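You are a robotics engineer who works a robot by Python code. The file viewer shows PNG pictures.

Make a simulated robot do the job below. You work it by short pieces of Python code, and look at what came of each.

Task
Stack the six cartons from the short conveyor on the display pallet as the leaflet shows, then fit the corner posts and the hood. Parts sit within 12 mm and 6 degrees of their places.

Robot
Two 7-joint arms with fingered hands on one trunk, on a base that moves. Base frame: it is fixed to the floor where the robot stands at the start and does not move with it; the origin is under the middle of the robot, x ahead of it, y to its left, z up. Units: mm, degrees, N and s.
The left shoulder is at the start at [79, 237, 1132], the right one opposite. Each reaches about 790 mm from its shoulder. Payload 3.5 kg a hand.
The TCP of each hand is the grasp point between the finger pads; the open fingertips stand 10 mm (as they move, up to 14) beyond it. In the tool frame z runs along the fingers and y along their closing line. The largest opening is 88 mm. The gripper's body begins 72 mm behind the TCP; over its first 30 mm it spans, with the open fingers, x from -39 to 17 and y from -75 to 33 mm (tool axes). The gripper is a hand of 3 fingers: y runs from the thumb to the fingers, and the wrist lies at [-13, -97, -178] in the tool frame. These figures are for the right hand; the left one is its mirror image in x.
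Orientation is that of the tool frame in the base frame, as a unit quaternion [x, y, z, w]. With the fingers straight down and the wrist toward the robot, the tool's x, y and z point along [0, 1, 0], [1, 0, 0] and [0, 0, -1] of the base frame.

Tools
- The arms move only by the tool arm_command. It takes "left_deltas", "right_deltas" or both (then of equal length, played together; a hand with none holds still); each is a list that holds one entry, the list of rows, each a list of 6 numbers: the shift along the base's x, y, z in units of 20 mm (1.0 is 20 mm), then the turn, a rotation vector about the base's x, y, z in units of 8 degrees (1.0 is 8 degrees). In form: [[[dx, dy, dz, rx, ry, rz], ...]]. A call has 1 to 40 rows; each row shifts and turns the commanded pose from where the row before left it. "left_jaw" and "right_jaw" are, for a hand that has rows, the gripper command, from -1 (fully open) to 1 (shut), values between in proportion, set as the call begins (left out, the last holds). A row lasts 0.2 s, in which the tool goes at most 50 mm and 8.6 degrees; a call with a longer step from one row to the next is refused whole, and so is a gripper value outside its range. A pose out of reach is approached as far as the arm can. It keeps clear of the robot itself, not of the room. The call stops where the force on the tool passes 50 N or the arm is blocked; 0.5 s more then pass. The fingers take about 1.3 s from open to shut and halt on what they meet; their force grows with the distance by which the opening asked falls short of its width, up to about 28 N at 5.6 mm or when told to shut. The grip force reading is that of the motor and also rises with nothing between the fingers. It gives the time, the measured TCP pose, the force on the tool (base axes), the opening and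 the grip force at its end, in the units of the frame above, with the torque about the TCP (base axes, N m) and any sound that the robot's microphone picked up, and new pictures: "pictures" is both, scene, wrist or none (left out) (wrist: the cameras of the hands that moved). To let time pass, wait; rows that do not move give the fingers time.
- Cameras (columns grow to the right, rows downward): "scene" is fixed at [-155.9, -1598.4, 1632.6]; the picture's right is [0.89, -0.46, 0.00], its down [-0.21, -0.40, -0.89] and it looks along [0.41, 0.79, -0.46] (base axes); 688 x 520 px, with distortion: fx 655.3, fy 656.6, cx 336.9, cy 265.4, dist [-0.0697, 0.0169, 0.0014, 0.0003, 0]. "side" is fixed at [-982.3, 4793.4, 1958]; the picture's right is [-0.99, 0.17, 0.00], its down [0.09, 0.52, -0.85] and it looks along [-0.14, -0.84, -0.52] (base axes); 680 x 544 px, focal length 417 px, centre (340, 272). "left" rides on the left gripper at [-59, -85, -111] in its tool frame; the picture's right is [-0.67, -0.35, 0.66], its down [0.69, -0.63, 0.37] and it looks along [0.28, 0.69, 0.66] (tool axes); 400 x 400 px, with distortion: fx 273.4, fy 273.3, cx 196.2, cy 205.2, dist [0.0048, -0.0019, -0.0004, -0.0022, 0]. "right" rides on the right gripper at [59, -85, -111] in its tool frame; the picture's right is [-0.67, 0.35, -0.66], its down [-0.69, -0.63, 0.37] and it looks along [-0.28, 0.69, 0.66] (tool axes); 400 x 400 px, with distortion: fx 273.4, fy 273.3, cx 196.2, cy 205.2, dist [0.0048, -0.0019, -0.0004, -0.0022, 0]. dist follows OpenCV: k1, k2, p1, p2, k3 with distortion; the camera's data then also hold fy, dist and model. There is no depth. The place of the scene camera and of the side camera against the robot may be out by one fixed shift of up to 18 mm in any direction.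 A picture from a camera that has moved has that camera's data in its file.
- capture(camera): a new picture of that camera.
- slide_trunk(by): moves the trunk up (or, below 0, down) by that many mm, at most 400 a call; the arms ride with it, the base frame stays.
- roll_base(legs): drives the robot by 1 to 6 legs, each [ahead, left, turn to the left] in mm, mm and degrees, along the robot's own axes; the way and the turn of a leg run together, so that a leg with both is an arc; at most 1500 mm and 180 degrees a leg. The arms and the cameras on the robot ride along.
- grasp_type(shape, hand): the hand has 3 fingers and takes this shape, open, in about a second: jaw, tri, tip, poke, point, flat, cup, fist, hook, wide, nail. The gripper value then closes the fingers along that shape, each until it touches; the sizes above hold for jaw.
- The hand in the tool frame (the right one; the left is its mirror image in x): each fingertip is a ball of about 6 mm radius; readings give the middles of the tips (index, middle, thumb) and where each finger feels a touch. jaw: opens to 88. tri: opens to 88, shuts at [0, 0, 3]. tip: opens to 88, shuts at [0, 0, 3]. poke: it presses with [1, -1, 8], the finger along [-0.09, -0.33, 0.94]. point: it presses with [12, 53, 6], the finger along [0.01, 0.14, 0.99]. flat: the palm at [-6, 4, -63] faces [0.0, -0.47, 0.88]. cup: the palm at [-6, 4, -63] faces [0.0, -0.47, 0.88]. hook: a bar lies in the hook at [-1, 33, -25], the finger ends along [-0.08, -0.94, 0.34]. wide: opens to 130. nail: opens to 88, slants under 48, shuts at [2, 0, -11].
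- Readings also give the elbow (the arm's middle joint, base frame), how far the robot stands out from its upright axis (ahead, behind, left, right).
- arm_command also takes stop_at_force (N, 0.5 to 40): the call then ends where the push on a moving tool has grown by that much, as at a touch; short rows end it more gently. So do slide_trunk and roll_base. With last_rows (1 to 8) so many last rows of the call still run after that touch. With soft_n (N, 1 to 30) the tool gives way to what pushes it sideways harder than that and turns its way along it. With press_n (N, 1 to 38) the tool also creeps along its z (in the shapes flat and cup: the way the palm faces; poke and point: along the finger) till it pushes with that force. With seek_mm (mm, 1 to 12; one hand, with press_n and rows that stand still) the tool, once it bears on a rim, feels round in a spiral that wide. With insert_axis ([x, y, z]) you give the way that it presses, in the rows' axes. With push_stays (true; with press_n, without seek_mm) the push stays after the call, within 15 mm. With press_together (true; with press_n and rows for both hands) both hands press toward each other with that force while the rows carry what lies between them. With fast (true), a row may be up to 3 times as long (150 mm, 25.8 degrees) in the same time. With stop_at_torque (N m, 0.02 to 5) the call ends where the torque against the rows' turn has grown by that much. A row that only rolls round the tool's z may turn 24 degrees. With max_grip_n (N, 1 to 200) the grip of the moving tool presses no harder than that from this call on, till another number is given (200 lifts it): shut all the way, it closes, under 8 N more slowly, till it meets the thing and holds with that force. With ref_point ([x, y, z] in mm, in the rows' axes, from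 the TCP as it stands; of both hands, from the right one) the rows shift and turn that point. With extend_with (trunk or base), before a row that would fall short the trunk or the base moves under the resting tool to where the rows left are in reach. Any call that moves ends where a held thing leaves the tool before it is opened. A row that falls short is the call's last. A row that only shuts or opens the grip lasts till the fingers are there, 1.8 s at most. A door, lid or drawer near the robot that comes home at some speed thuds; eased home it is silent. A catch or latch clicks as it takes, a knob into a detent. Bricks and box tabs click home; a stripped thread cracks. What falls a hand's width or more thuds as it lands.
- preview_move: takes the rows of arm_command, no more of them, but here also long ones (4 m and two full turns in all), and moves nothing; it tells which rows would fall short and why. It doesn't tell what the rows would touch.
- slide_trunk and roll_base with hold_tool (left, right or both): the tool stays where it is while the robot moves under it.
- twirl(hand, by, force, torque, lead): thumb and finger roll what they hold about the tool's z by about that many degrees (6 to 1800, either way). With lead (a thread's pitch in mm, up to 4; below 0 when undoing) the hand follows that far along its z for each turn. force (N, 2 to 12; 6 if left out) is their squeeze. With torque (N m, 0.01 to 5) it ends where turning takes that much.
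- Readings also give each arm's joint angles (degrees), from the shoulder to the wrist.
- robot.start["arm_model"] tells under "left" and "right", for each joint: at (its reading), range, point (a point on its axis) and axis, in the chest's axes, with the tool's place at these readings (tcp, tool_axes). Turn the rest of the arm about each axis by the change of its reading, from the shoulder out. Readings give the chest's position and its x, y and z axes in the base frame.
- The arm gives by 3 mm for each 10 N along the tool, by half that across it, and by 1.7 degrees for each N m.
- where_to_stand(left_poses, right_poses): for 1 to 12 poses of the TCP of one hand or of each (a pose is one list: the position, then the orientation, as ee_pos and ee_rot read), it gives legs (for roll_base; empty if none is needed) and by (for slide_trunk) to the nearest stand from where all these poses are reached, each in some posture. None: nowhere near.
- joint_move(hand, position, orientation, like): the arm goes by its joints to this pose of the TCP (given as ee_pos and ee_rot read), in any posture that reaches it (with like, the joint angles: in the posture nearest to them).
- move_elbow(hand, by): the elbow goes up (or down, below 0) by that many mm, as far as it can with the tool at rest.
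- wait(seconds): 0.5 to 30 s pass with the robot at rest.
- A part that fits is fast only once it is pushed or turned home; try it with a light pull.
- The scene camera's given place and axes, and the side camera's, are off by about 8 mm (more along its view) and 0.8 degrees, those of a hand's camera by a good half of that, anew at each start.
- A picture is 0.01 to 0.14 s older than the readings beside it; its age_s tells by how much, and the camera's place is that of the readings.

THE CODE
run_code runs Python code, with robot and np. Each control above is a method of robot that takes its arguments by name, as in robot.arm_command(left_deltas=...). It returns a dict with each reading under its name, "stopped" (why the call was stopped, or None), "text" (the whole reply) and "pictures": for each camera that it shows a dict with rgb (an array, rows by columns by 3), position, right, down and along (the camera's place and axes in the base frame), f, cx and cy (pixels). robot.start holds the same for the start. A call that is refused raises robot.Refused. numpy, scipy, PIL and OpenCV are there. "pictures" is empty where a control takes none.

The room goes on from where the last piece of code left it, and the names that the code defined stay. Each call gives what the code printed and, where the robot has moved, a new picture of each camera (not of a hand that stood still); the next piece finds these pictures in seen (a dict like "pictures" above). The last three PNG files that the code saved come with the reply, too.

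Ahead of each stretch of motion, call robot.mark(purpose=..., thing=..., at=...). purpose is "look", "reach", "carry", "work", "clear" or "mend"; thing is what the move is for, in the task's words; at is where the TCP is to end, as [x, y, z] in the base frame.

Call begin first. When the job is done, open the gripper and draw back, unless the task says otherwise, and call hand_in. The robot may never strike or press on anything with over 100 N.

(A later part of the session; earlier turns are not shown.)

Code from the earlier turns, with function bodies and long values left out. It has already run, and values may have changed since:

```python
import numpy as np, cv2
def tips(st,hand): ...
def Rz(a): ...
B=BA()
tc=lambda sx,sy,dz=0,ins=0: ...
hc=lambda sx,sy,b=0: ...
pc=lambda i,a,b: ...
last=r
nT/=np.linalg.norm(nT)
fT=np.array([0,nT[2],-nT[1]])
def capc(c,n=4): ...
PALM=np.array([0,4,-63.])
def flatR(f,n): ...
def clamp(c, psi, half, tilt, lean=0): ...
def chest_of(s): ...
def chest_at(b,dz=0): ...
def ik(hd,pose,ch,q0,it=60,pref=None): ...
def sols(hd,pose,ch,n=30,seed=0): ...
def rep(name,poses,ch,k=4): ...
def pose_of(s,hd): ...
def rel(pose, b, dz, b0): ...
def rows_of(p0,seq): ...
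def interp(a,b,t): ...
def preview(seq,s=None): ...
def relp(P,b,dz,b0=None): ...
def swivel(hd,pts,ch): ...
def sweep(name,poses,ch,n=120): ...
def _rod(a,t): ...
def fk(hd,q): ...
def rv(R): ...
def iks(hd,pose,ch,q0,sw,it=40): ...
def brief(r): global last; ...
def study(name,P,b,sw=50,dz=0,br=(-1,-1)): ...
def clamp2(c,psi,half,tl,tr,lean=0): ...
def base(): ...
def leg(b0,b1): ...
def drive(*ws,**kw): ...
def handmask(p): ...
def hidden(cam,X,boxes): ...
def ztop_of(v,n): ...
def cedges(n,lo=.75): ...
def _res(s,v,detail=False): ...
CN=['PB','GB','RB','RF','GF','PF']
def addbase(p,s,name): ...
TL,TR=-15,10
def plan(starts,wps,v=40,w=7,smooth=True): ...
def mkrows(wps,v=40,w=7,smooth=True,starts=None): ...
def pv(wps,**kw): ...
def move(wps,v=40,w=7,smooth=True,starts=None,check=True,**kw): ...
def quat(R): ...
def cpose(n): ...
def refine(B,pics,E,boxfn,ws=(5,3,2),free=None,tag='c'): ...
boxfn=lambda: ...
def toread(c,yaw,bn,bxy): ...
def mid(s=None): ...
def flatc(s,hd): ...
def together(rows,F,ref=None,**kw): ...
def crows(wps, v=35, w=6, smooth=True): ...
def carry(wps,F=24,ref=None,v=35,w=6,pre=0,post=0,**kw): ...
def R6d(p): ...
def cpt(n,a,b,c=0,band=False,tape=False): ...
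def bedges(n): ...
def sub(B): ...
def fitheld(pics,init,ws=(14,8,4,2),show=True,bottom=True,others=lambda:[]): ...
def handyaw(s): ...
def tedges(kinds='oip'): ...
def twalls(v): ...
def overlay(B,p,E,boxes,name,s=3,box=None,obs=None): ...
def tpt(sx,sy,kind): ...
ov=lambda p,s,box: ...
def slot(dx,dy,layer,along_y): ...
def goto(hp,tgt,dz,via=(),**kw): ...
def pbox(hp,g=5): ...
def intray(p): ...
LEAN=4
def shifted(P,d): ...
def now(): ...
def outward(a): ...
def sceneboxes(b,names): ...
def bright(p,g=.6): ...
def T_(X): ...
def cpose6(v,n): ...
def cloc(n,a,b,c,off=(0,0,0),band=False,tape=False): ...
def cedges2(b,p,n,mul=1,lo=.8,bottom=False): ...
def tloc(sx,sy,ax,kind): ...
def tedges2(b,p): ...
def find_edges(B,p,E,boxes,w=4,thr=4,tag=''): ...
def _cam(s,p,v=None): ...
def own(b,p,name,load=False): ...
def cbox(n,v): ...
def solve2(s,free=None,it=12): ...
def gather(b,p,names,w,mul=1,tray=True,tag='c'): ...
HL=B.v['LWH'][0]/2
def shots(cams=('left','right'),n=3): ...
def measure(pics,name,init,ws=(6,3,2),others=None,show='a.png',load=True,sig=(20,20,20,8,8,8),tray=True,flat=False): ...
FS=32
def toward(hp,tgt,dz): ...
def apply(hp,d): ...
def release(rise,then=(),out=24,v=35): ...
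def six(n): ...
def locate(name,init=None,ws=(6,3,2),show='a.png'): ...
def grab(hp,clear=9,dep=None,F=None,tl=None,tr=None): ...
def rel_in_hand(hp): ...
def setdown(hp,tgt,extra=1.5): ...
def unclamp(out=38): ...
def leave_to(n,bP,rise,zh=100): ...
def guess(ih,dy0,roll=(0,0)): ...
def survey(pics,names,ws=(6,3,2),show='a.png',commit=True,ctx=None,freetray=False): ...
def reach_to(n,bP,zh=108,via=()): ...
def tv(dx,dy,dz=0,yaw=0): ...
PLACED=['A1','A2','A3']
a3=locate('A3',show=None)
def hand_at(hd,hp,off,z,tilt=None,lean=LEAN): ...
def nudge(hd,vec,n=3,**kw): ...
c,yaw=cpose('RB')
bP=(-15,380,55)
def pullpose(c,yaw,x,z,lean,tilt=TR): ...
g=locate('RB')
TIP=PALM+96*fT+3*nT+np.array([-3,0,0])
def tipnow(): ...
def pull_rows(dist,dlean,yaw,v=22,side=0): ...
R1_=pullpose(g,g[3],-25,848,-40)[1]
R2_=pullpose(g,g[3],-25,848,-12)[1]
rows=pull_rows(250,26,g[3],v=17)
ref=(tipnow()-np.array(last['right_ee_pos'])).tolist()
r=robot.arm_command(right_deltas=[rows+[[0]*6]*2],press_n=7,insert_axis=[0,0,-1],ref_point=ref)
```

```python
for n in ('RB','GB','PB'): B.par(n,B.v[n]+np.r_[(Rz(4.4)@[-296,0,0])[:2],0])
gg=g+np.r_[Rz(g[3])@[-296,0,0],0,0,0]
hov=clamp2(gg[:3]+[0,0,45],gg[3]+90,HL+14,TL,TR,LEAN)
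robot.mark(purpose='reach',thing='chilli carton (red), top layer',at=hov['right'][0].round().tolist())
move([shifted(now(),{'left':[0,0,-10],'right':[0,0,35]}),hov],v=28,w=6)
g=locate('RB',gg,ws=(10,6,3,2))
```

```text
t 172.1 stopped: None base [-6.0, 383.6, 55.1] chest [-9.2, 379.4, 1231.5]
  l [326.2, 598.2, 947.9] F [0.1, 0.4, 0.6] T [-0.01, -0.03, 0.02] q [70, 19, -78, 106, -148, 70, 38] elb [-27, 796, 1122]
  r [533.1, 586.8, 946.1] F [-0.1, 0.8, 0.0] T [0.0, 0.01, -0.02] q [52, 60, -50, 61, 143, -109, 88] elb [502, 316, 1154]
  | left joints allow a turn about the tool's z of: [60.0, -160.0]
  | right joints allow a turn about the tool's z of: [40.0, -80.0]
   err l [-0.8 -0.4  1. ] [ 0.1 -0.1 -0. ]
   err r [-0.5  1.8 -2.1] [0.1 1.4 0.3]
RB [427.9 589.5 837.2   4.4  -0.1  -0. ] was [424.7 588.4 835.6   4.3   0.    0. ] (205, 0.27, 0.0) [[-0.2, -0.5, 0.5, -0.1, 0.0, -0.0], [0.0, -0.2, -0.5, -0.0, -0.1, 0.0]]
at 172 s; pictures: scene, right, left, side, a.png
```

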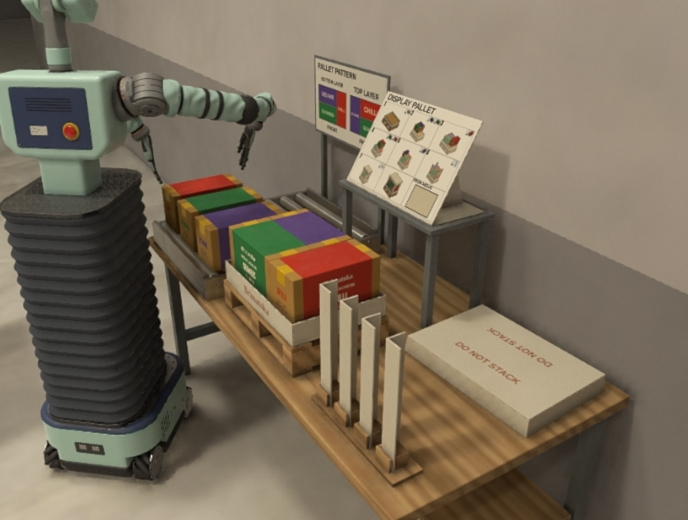

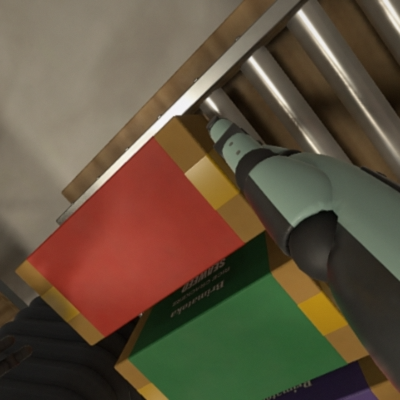

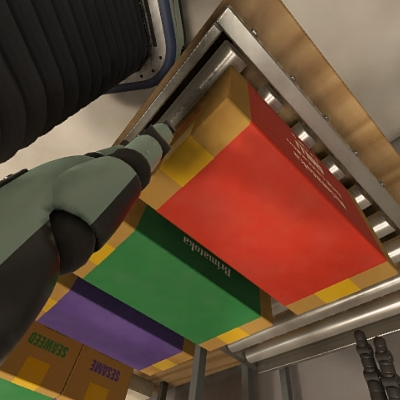

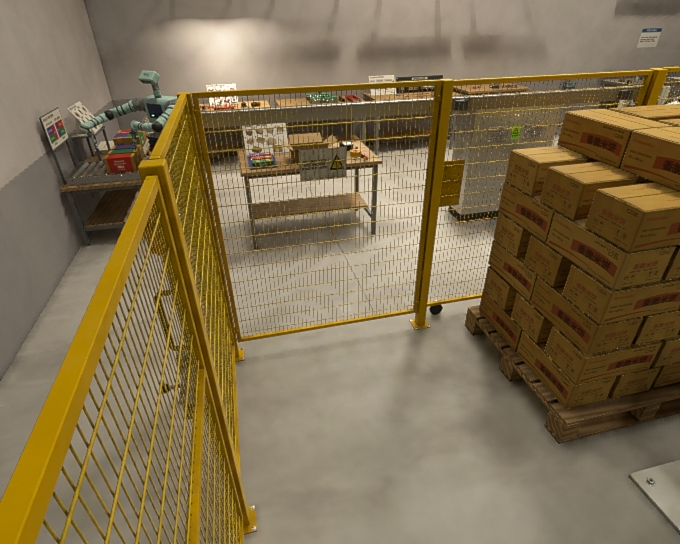

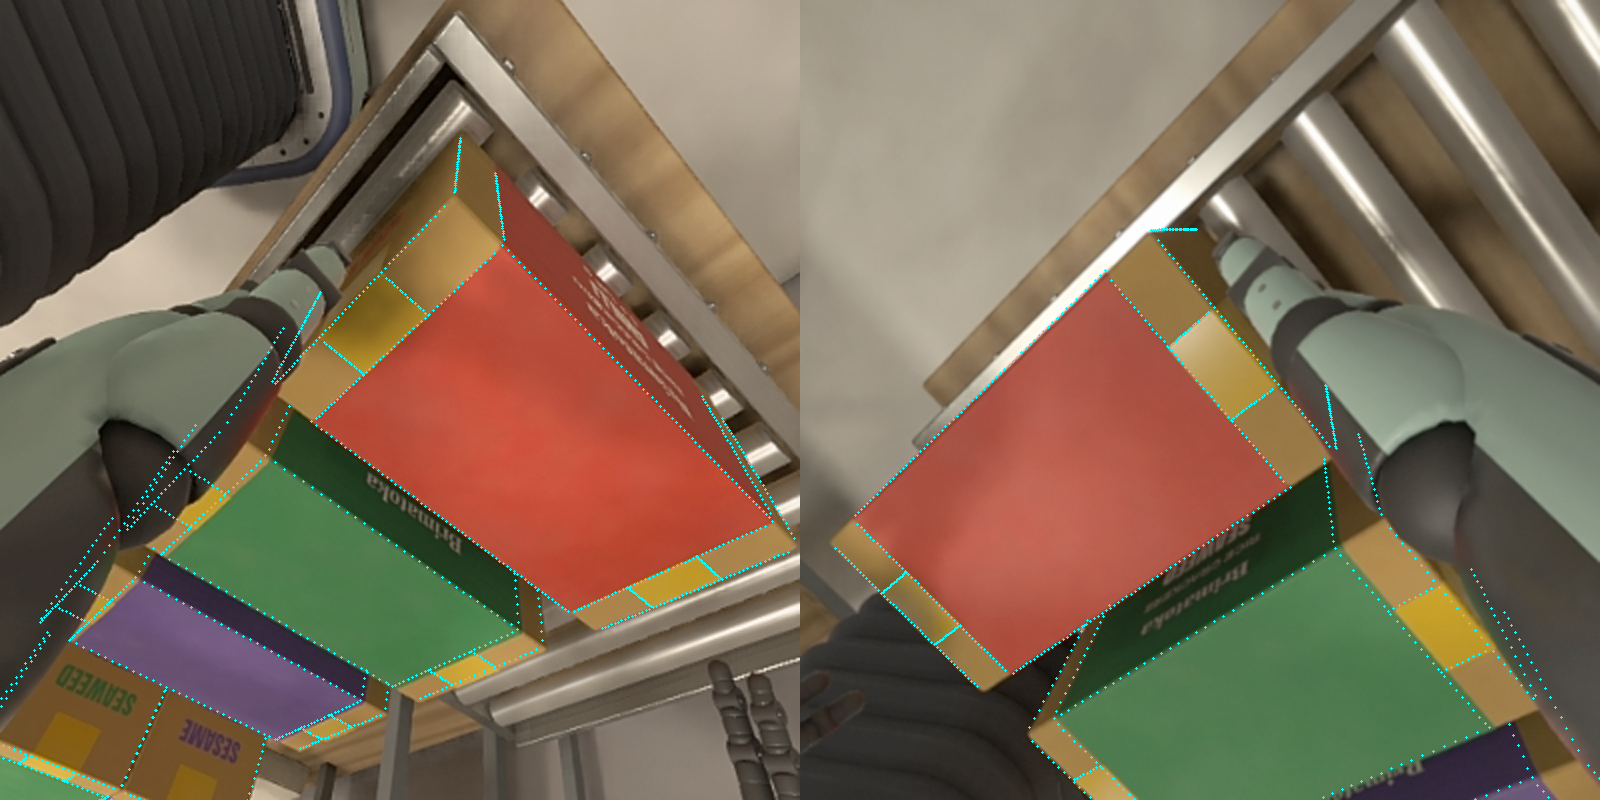

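```python
grab(g,clear=9)
robot.mark(purpose='carry',thing='chilli carton (red), top layer back right',at=[575,-240,1030])
m0=mid()[0]
r=carry([[0,0,80,0],[-30,75,216,-10]],F=FS,v=14,w=1.6); CN.remove('RB')
P=shots(); hp=measure(P,'h',g+[-30,75,214,-10,0,0],others=[],tray=False,load=False,show=None); print('in hand',rel_in_hand(hp))
ih=rel_in_hand(hp); dy0=hp[3]-handyaw(last)
assert ih[2]>52 and hp[2]>1045
r=drive((-15,207,23),(20,30,-9))
P=shots(); hp=measure(P,'h',guess(ih,dy0),ws=(10,6,3,2)); print('in hand',rel_in_hand(hp),flatc(last,'left'),flatc(last,'right'))
```

```text
t 174.2 stopped: None base [-6.0, 383.6, 55.1] chest [-9.2, 379.3, 1231.5]
  l [337.4, 599.4, 844.1] F [-0.3, 0.2, -0.1] T [0.02, -0.03, 0.0] q [60, 14, -84, 91, -151, 58, 34] elb [-31, 764, 1068]
  r [518.0, 582.3, 844.4] F [1.0, -0.9, -0.4] T [0.0, -0.04, 0.0] q [46, 51, -50, 52, 132, -99, 77] elb [482, 332, 1103]
  | left joints allow a turn about the tool's z of: [50.0, -150.0]
  | right joints allow a turn about the tool's z of: [40.0, -60.0]
   err l [ 0.1 -0.8 -0.7] [ 0.1 -0.1  0. ]
   err r [-0.  -2.3 -1.7] [-0.3  0.1 -0.2]
t 176.5 stopped: None base [-6.0, 383.6, 55.1] chest [-9.0, 380.1, 1230.8]
  l [355.7, 597.6, 841.5] F [-30.3, -1.8, -2.6] T [0.07, 0.95, 0.19] q [62, 10, -83, 85, -146, 59, 31] elb [-9, 756, 1074]
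  r [502.7, 585.7, 845.8] F [29.8, 0.9, -3.8] T [0.0, -0.99, -0.75] q [43, 54, -50, 62, 128, -93, 82] elb [485, 313, 1105]
  | left_touch: [[-10.5, 81.0, -18.6], [8.8, 89.4, -15.7], [-27.9, 27.3, -47.4]]
  | right_touch: [[9.1, 82.0, -23.2], [-9.5, 91.8, -18.7], [30.9, 41.0, -42.1]]
  | left joints allow a turn about the tool's z of: [60.0, -130.0]
  | right joints allow a turn about the tool's z of: [50.0, -80.0]
  mid [429.5 587.6 779. ] 234.7 [[-9.9, 87.6, -0.4], [9.1, 98.3, -1.3], [-33.5, 49.2, -1.2]] [[9.8, 87.3, -4.7], [-8.8, 97.4, -6.0], [33.0, 48.6, -4.1]]
t 180.8 stopped: None base [-6.0, 383.6, 55.1] chest [-9.2, 380.3, 1231.3]
  l [327.3, 683.5, 1057.8] F [-31.7, 3.9, -4.1] T [0.33, 1.2, -0.01] q [81, 32, -68, 102, -116, 76, 7] elb [-50, 837, 1211]
  r [473.3, 645.4, 1058.8] F [31.1, -4.3, -4.0] T [-0.31, -1.34, -0.52] q [62, 68, -52, 85, 142, -100, 118] elb [515, 306, 1216]
  | left_touch: [[-9.4, 79.4, -18.0], [8.4, 87.9, -14.3], [-35.6, 46.3, -33.7]]
  | right_touch: [[7.4, 79.9, -19.2], [-11.1, 89.0, -14.8], [31.3, 43.2, -36.4]]
  | left joints allow a turn about the tool's z of: [70.0, -170.0]
  | right joints allow a turn about the tool's z of: [30.0, -130.0]
  mid [400.1 660.5 994.3] 240.0 [[-9.9, 88.2, 0.6], [9.2, 97.0, -0.5], [-34.0, 49.6, 1.3]] [[8.0, 88.6, -0.5], [-10.4, 97.8, 0.4], [31.2, 49.6, -0.8]]
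h [ 400.5  660.1 1052.4   -6.3    0.5    0.8] sd [0.6 0.6 0.6 0.1 0.2 0.1] tray (array([-37.3, 768.9]), np.float64(-10.7)) bottom [-39.  770.4] (93, 0.49, 0.02) [[-1.2, 0.0, 0.2, 0.0, -0.0, 0.2], [-0.0, -1.2, -0.3, -0.1, 0.1, -0.3]]
in hand [ 0.5 -0.4 58.1]
t 195.7 stopped: None base [21.7, 37.9, -8.8] chest [12.1, 36.3, 1230.1]
  l [430.1, -131.2, 1057.4] F [-9.8, 30.4, -3.1] T [1.31, 0.44, -0.2] q [82, 32, -68, 102, -115, 76, 6] elb [402, 273, 1214]
  r [461.3, -279.2, 1059.6] F [10.6, -30.2, -6.1] T [-1.57, -0.52, -0.41] q [62, 68, -52, 85, 142, -100, 118] elb [179, -464, 1215]
  | left_touch: [[-10.5, 79.4, -17.9], [9.1, 87.5, -13.9], [-24.7, 27.3, -44.8]]
  | right_touch: [[9.8, 78.1, -17.5], [-9.3, 87.8, -14.1], [29.2, 39.9, -38.0]]
h [ 439.7 -208.8 1051.5  -68.8    2.1   -0.4] sd [0.6 0.5 0.5 0.1 0.2 0.2] tray (array([ -66.2, -100.3]), np.float64(16.7)) bottom [-61.1 -99.9] (187, 0.48, 0.0) [[-2.0, -2.8, 1.4, 0.7, -0.3, -0.1], [4.3, 0.8, 0.9, 0.2, 0.3, 0.1]]
in hand [ 1.1 -3.2 56.8] [[-9.9, 88.2, 0.6], [9.1, 96.9, 0.6], [-30.1, 50.3, -0.5]] [[9.6, 86.8, 1.2], [-8.7, 96.7, 0.8], [29.8, 49.0, 0.0]]
at 196 s; pictures: scene, right, left, side, a.png
```

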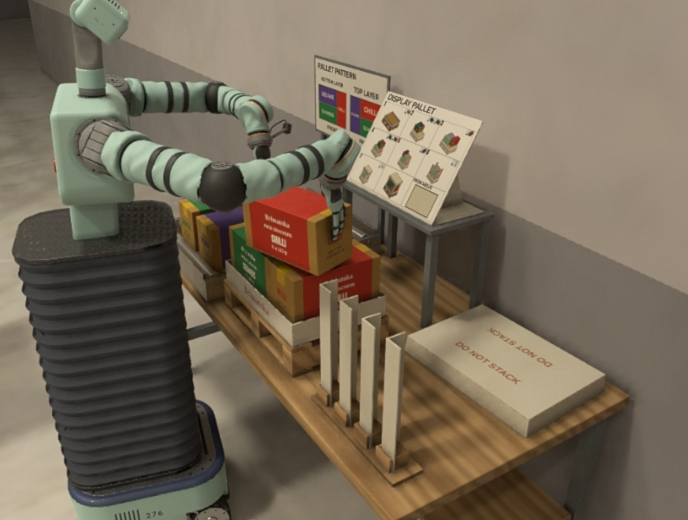

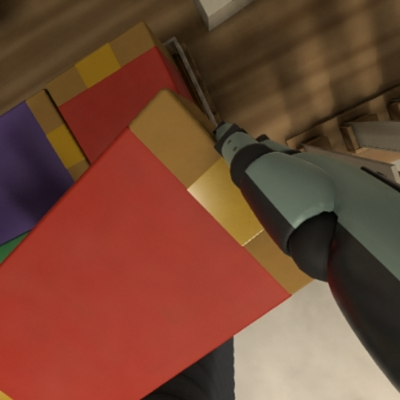

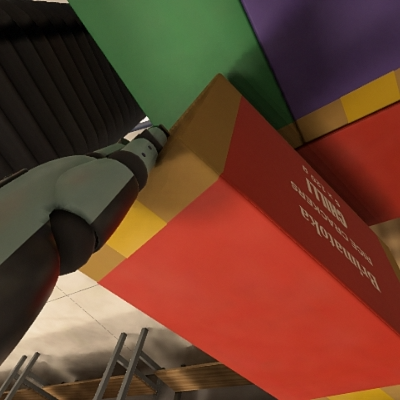

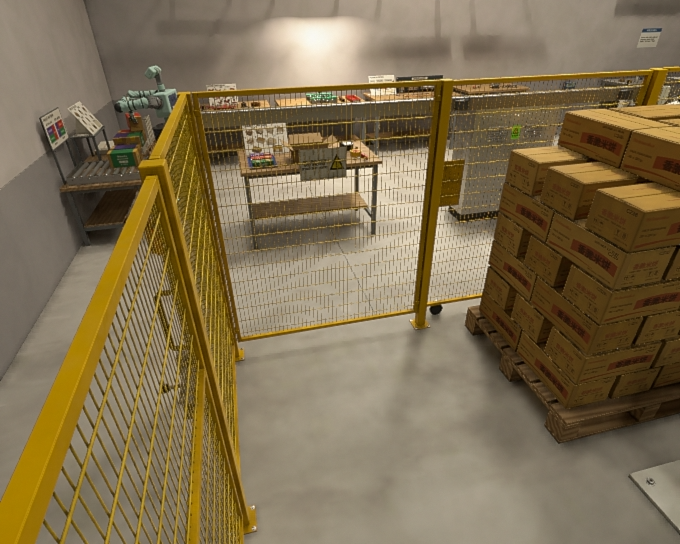

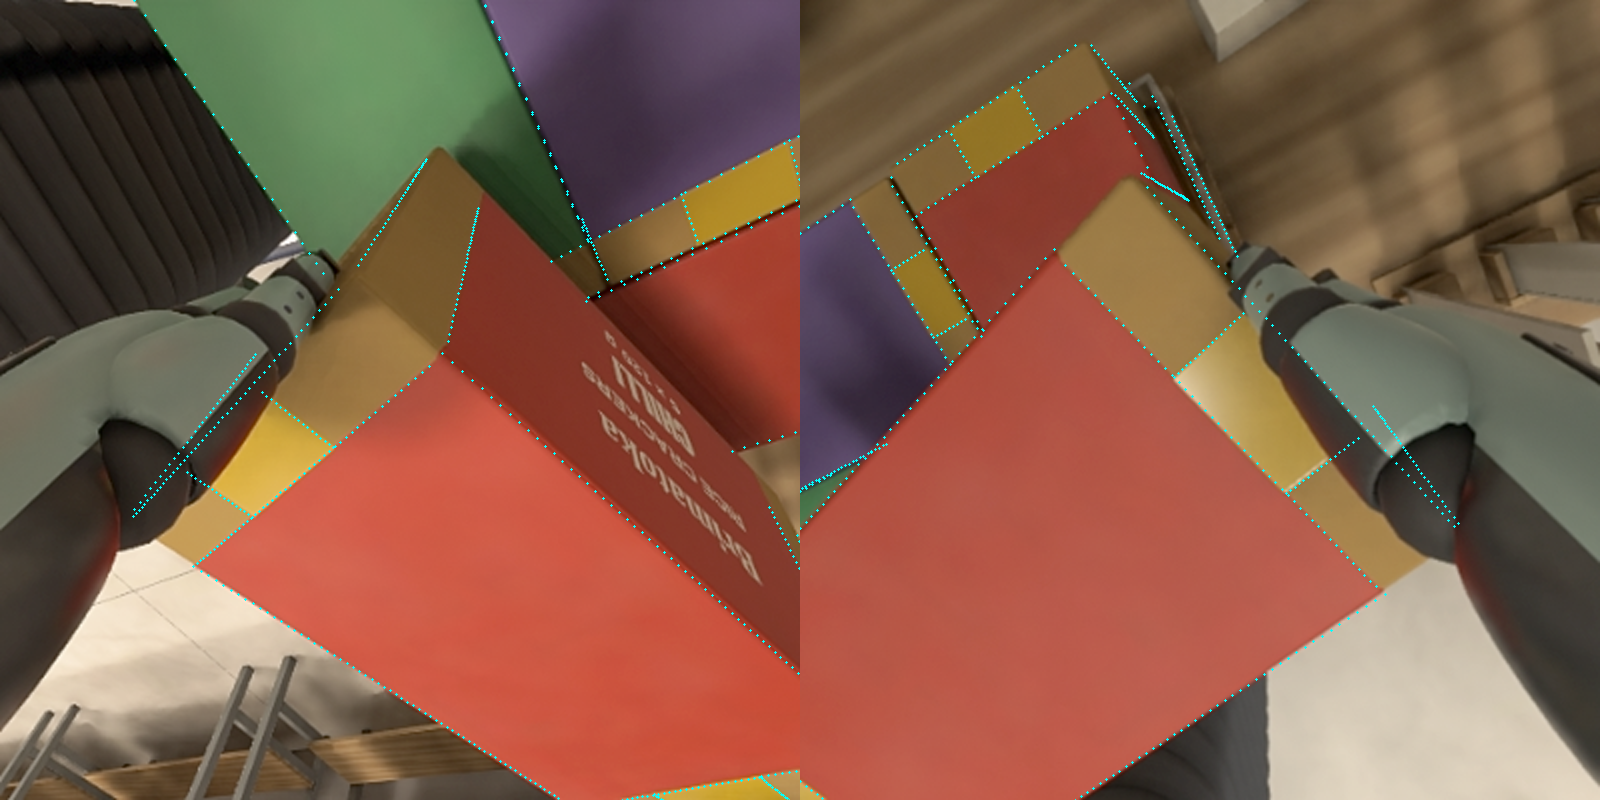

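```python
T4=slot(64.5,-64.5,2,True); d=toward(hp,T4,9); print(d.round(1))
r=carry([d*np.array([.9,.9,.4,1,1,.95]),d],F=FS,ref=hp[:3],v=11,w=1.7)
P=shots(); hp=measure(P,'h',apply(hp,d),ws=(8,5,3,2)); print('in hand',rel_in_hand(hp))
```

```text
[127.5  45.9 -16.6  -0.    2.1 -16.7]
t 199.3 stopped: None base [21.8, 38.0, -8.8] chest [12.7, 37.1, 1230.9]
  l [580.3, -85.4, 1039.8] F [-1.7, 32.1, -3.8] T [1.47, 0.02, -0.32] q [86, 26, -70, 52, -94, 91, -61] elb [403, 238, 1221]
  r [566.3, -236.1, 1040.8] F [1.4, -32.0, -4.5] T [-1.59, -0.06, -0.4] q [72, 52, -58, 65, 133, -94, 129] elb [252, -408, 1206]
  | left_touch: [[-9.7, 79.2, -18.1], [9.1, 88.1, -13.7], [-26.2, 27.7, -44.7]]
  | right_touch: [[10.0, 79.9, -18.4], [-8.8, 88.1, -14.3], [28.9, 42.0, -38.9]]
  | left joints allow a turn about the tool's z of: [210.0, -20.0]
  | right joints allow a turn about the tool's z of: [30.0, -140.0]
  mid [ 567.3 -161.   976.8] 241.1 [[-9.9, 88.2, 0.6], [8.8, 96.8, 0.1], [-29.3, 50.0, -0.5]] [[10.8, 87.6, 1.0], [-8.7, 96.7, 0.8], [30.5, 51.1, -0.7]]
h [ 566.7 -163.3 1033.2  -86.1   -0.2    0.8] sd [0.4 0.5 0.6 0.1 0.1 0.2] tray (array([ 64. , -64.9]), np.float64(-0.6)) bottom [ 63.6 -62.9] (227, 0.36, 0.0) [[-1.1, -2.3, -0.5, 0.2, -0.1, -0.0], [4.6, -1.5, -0.1, 0.2, 0.5, -0.3]]
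in hand [ 2.2 -0.7 56.4]
at 199 s; pictures: scene, right, left, side, a.png
```

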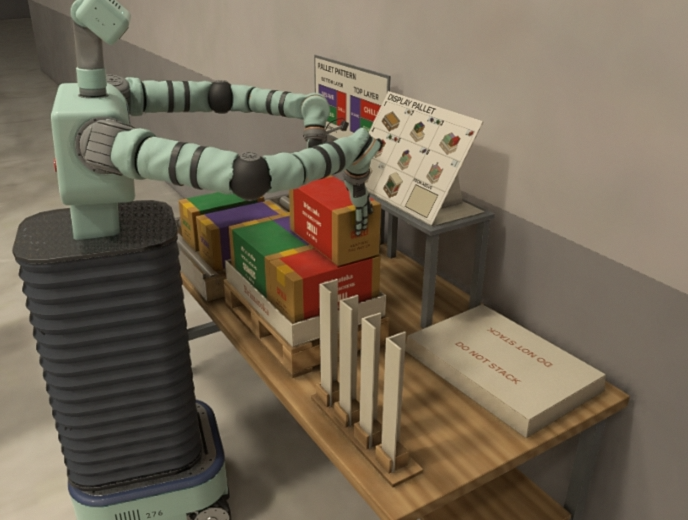

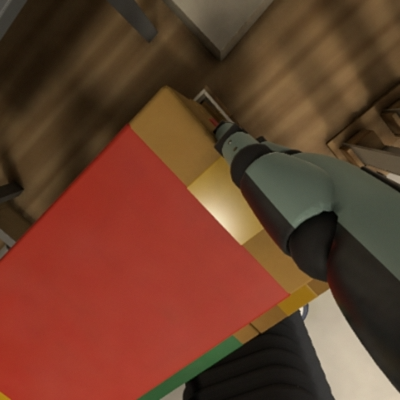

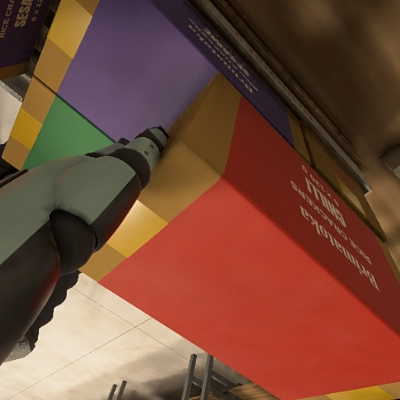

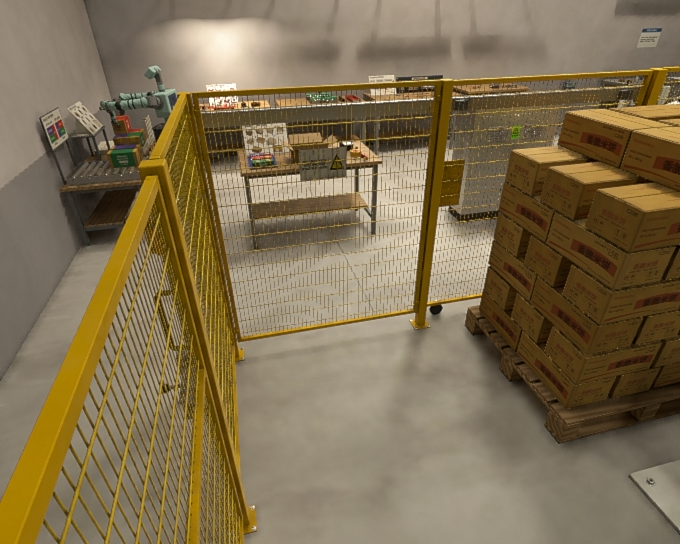

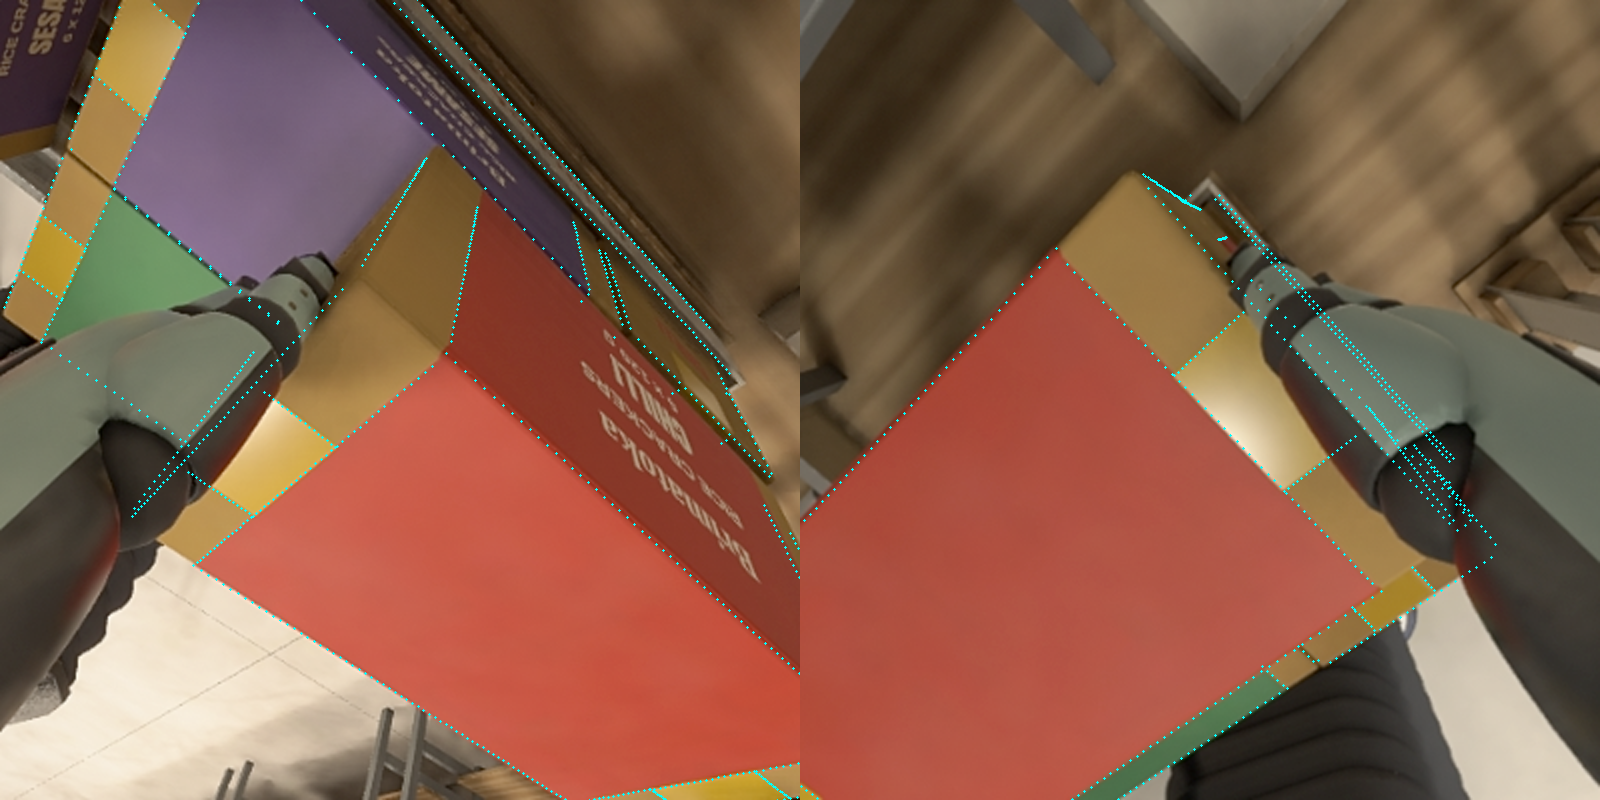

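```python
def finish(name,hp,shift,thing,rise=112):
    carry([shift*np.array([1,1,.55,1,1,1]),shift],F=FS,ref=hp[:3],v=3,w=.7)
    fz=last['left_ft_force'][2]+last['right_ft_force'][2]
    if fz<-2: carry([[0,0,-2.5,0]],F=FS,v=3)
    assert last['left_ft_force'][2]+last['right_ft_force'][2]>-3
    robot.mark(purpose='clear',thing=thing,at=(np.array(last['right_ee_pos'])+outward(25)['right']+[0,0,rise]).round().tolist())
    unclamp()
    B.par(name,apply(hp,shift)[[0,1,3]]); B.par('z_'+name,1026.); PLACED.append(name)
    P=shots(); survey(P,[name]); return P
P17=finish('A4',hp,tv(1,-2.3,-9),'chilli carton (red)')
```

```text
t 200.8 stopped: None base [21.7, 38.0, -8.8] chest [10.3, 40.1, 1230.9]
  l [581.2, -87.4, 1032.9] F [-2.0, 32.3, -0.4] T [1.57, 0.05, -0.32] q [85, 25, -71, 50, -94, 91, -62] elb [403, 230, 1218]
  r [567.0, -235.7, 1034.9] F [0.9, -30.7, 3.2] T [-2.08, -0.12, -0.33] q [71, 51, -58, 64, 132, -94, 128] elb [251, -405, 1204]
  | left_touch: [[-10.6, 79.5, -17.7], [9.1, 88.2, -14.1], [-26.0, 26.2, -45.0]]
  | right_touch: [[10.4, 80.2, -17.6], [-8.7, 88.0, -13.7], [29.8, 39.9, -40.0]]
  | left joints allow a turn about the tool's z of: [210.0, -20.0]
  | right joints allow a turn about the tool's z of: [30.0, -140.0]
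  mid [ 568.2 -162.   970.6] 239.3 [[-10.4, 87.9, 1.5], [9.5, 96.7, 1.2], [-29.3, 50.0, -0.5]] [[10.8, 87.6, 1.0], [-8.7, 96.7, 0.8], [30.5, 51.1, -0.7]]
t 203.0 stopped: None base [21.7, 38.0, -8.8] chest [12.0, 38.7, 1230.8]
  l [576.5, -61.5, 1033.5] F [-0.3, 0.0, -0.3] T [0.0, 0.02, 0.02] q [84, 31, -70, 59, -94, 90, -59] elb [405, 265, 1218]
  r [570.0, -261.1, 1034.0] F [0.3, 0.5, 0.2] T [0.0, -0.02, 0.03] q [71, 51, -57, 59, 134, -96, 123] elb [253, -404, 1203]
  | left joints allow a turn about the tool's z of: [220.0, -30.0]
  | right joints allow a turn about the tool's z of: [30.0, -130.0]
  mid [ 567.6 -161.1  970.2] 290.2
A4 (array([ 64.8, -64. ]), np.float64(-0.1)) [0.3 0.3 0.1]
(295, 0.4, 0.01) [[1.3, -0.7, -0.9, -0.3, 0.2, 0.2], [1.8, 2.4, 2.0, -0.1, -0.0, -0.3]]
at 203 s; pictures: scene, right, left, side, a.png
```

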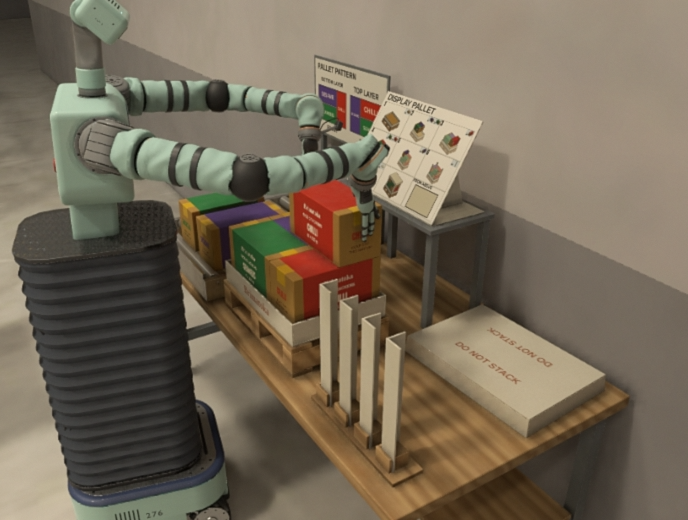

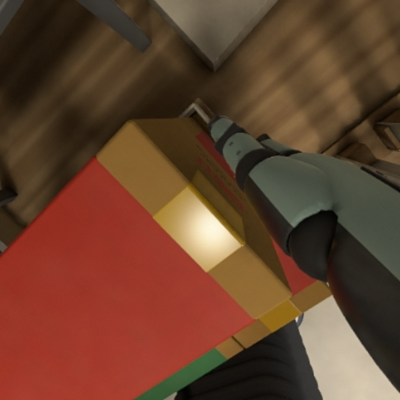

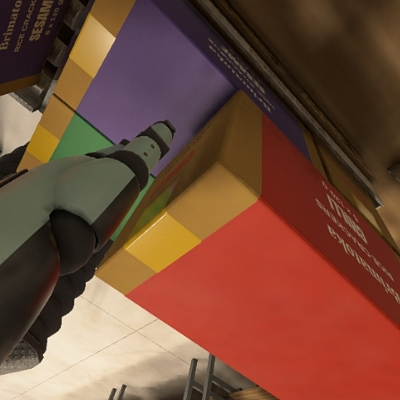

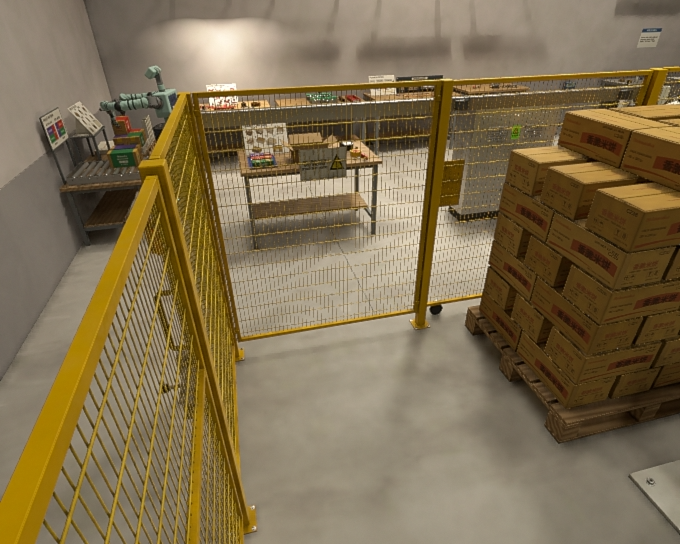

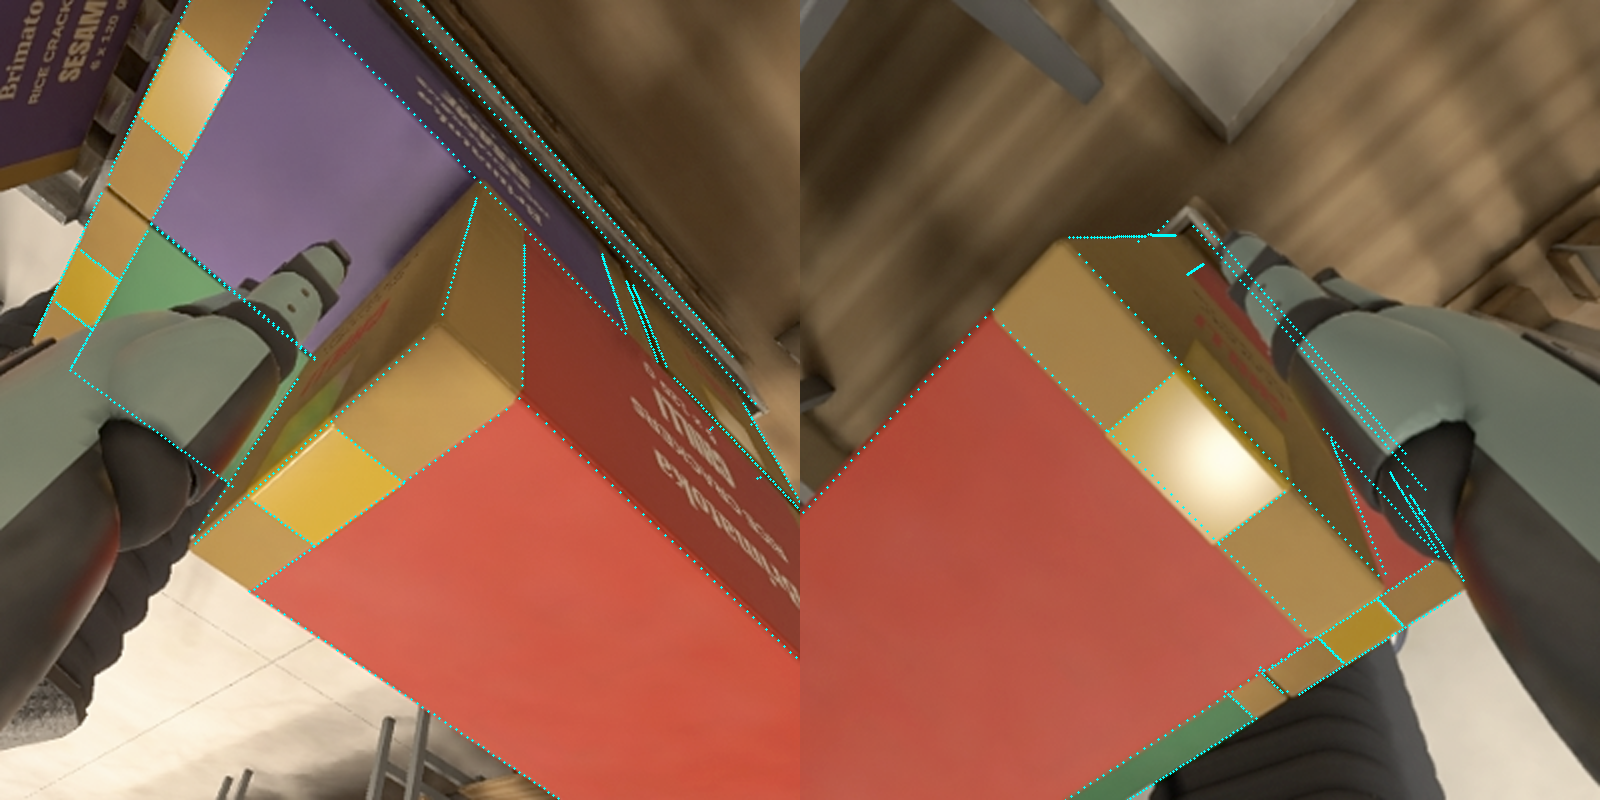

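```python
bP=np.array([-2,215,56.]); c,yaw=cpose('GB')
hov=clamp2(c+[0,0,236],yaw+90,HL+12,TL,TR,LEAN); hv=relp(hov,bP,0)
W=[shifted(now(),[0,0,104]),hv]
pv(W,v=32,w=6)
study('hv',hov,bP,80,br=(1,-1))
```

```text
13 rows: every row is in reach
hv
    l [89, 22, -60, 107, -129, 87, 29] m35  elb [-4, 634, 1234] wr [211, 454, 1296]
    r [69, 71, -48, 65, 165, -133, 114] m-1  elb [517, 147, 1245] wr [664, 389, 1295]
at 203 s; pictures: scene, side
```

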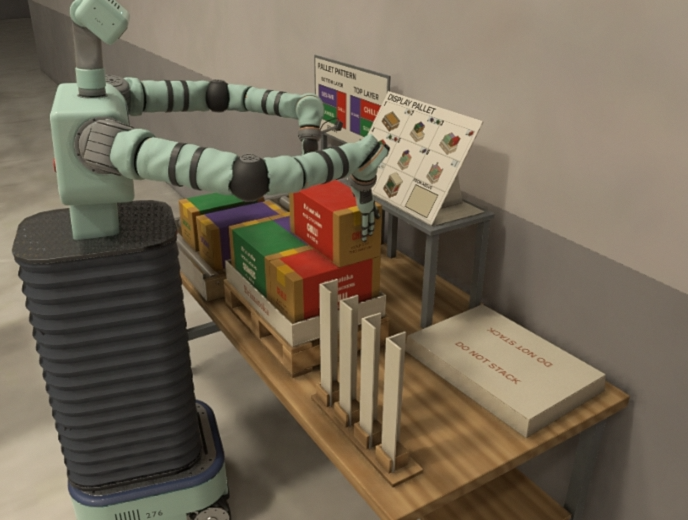

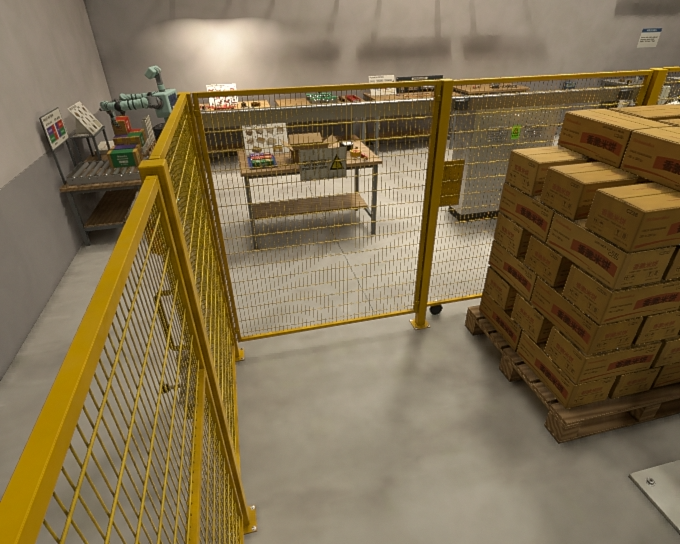

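```python
up=shifted(now(),[0,0,104]); half={h_:interp(up[h_],hv[h_],.55) for h_ in up}
move([up,half],v=32,w=6)
P18=shots()
hov=clamp2(c+[4,0,45],yaw+90,HL+14,TL,TR,LEAN)
robot.mark(purpose='reach',thing='seaweed carton (green), top layer',at=hov['right'][0].round().tolist())
drive((-8,126,24),bP)
move([hov],v=32,w=6)
g=locate('GB',ws=(10,6,3,2))
```

```text
t 205.3 stopped: None base [21.8, 38.0, -8.8] chest [10.6, 38.4, 1231.2]
  l [457.8, -124.5, 1137.1] F [-0.4, -0.9, 0.4] T [0.02, 0.03, 0.02] q [90, 36, -65, 96, -103, 79, -4] elb [405, 280, 1263]
  r [496.7, -317.6, 1138.2] F [-0.7, 0.0, 0.8] T [0.01, 0.03, 0.0] q [75, 65, -54, 66, 156, -118, 121] elb [210, -445, 1251]
  | left joints allow a turn about the tool's z of: [80.0, -160.0]
  | right joints allow a turn about the tool's z of: [10.0, -130.0]
   err l [-1.6 -0.8 -0.3] [-0.2  0.1  0. ]
   err r [-0.3  0.  -0.1] [-0.  -0.2  0.3]
t 209.5 stopped: None base [-1.9, 218.6, 55.9] chest [-6.8, 208.1, 1231.4]
  l [329.3, 542.3, 1136.8] F [0.1, 0.2, 0.5] T [0.0, -0.01, -0.03] q [90, 36, -65, 96, -103, 79, -4] elb [-60, 668, 1263]
  r [519.9, 495.4, 1137.9] F [0.1, 0.0, 0.3] T [0.01, 0.0, 0.0] q [75, 66, -54, 66, 156, -119, 121] elb [515, 181, 1255]
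t 212.4 stopped: None base [-1.9, 218.5, 55.9] chest [-5.9, 208.9, 1230.5]
  l [338.2, 436.1, 944.9] F [1.3, 0.9, 0.0] T [-0.02, 0.0, 0.0] q [74, 19, -81, 103, -142, 65, 38] elb [-18, 627, 1142]
  r [543.7, 421.3, 948.0] F [-0.3, 0.2, -0.2] T [0.02, -0.01, 0.03] q [53, 61, -50, 59, 142, -109, 88] elb [510, 157, 1158]
  | left joints allow a turn about the tool's z of: [60.0, -170.0]
  | right joints allow a turn about the tool's z of: [40.0, -80.0]
   err l [ 0.3  2.4 -1.4] [ 0.1  0.1 -0.2]
   err r [-0.9  1.2  0.5] [-0.3 -0.1 -0. ]
GB [444.2 425.6 835.9   4.4  -0.1   0. ] was [437.5 424.  835.6   4.4   0.    0. ] (216, 0.31, 0.0) [[-0.1, -0.6, 0.5, -0.1, -0.0, -0.0], [0.1, 0.0, -0.7, 0.0, 0.0, 0.0]]
at 212 s; pictures: scene, right, left, side, a.png
```

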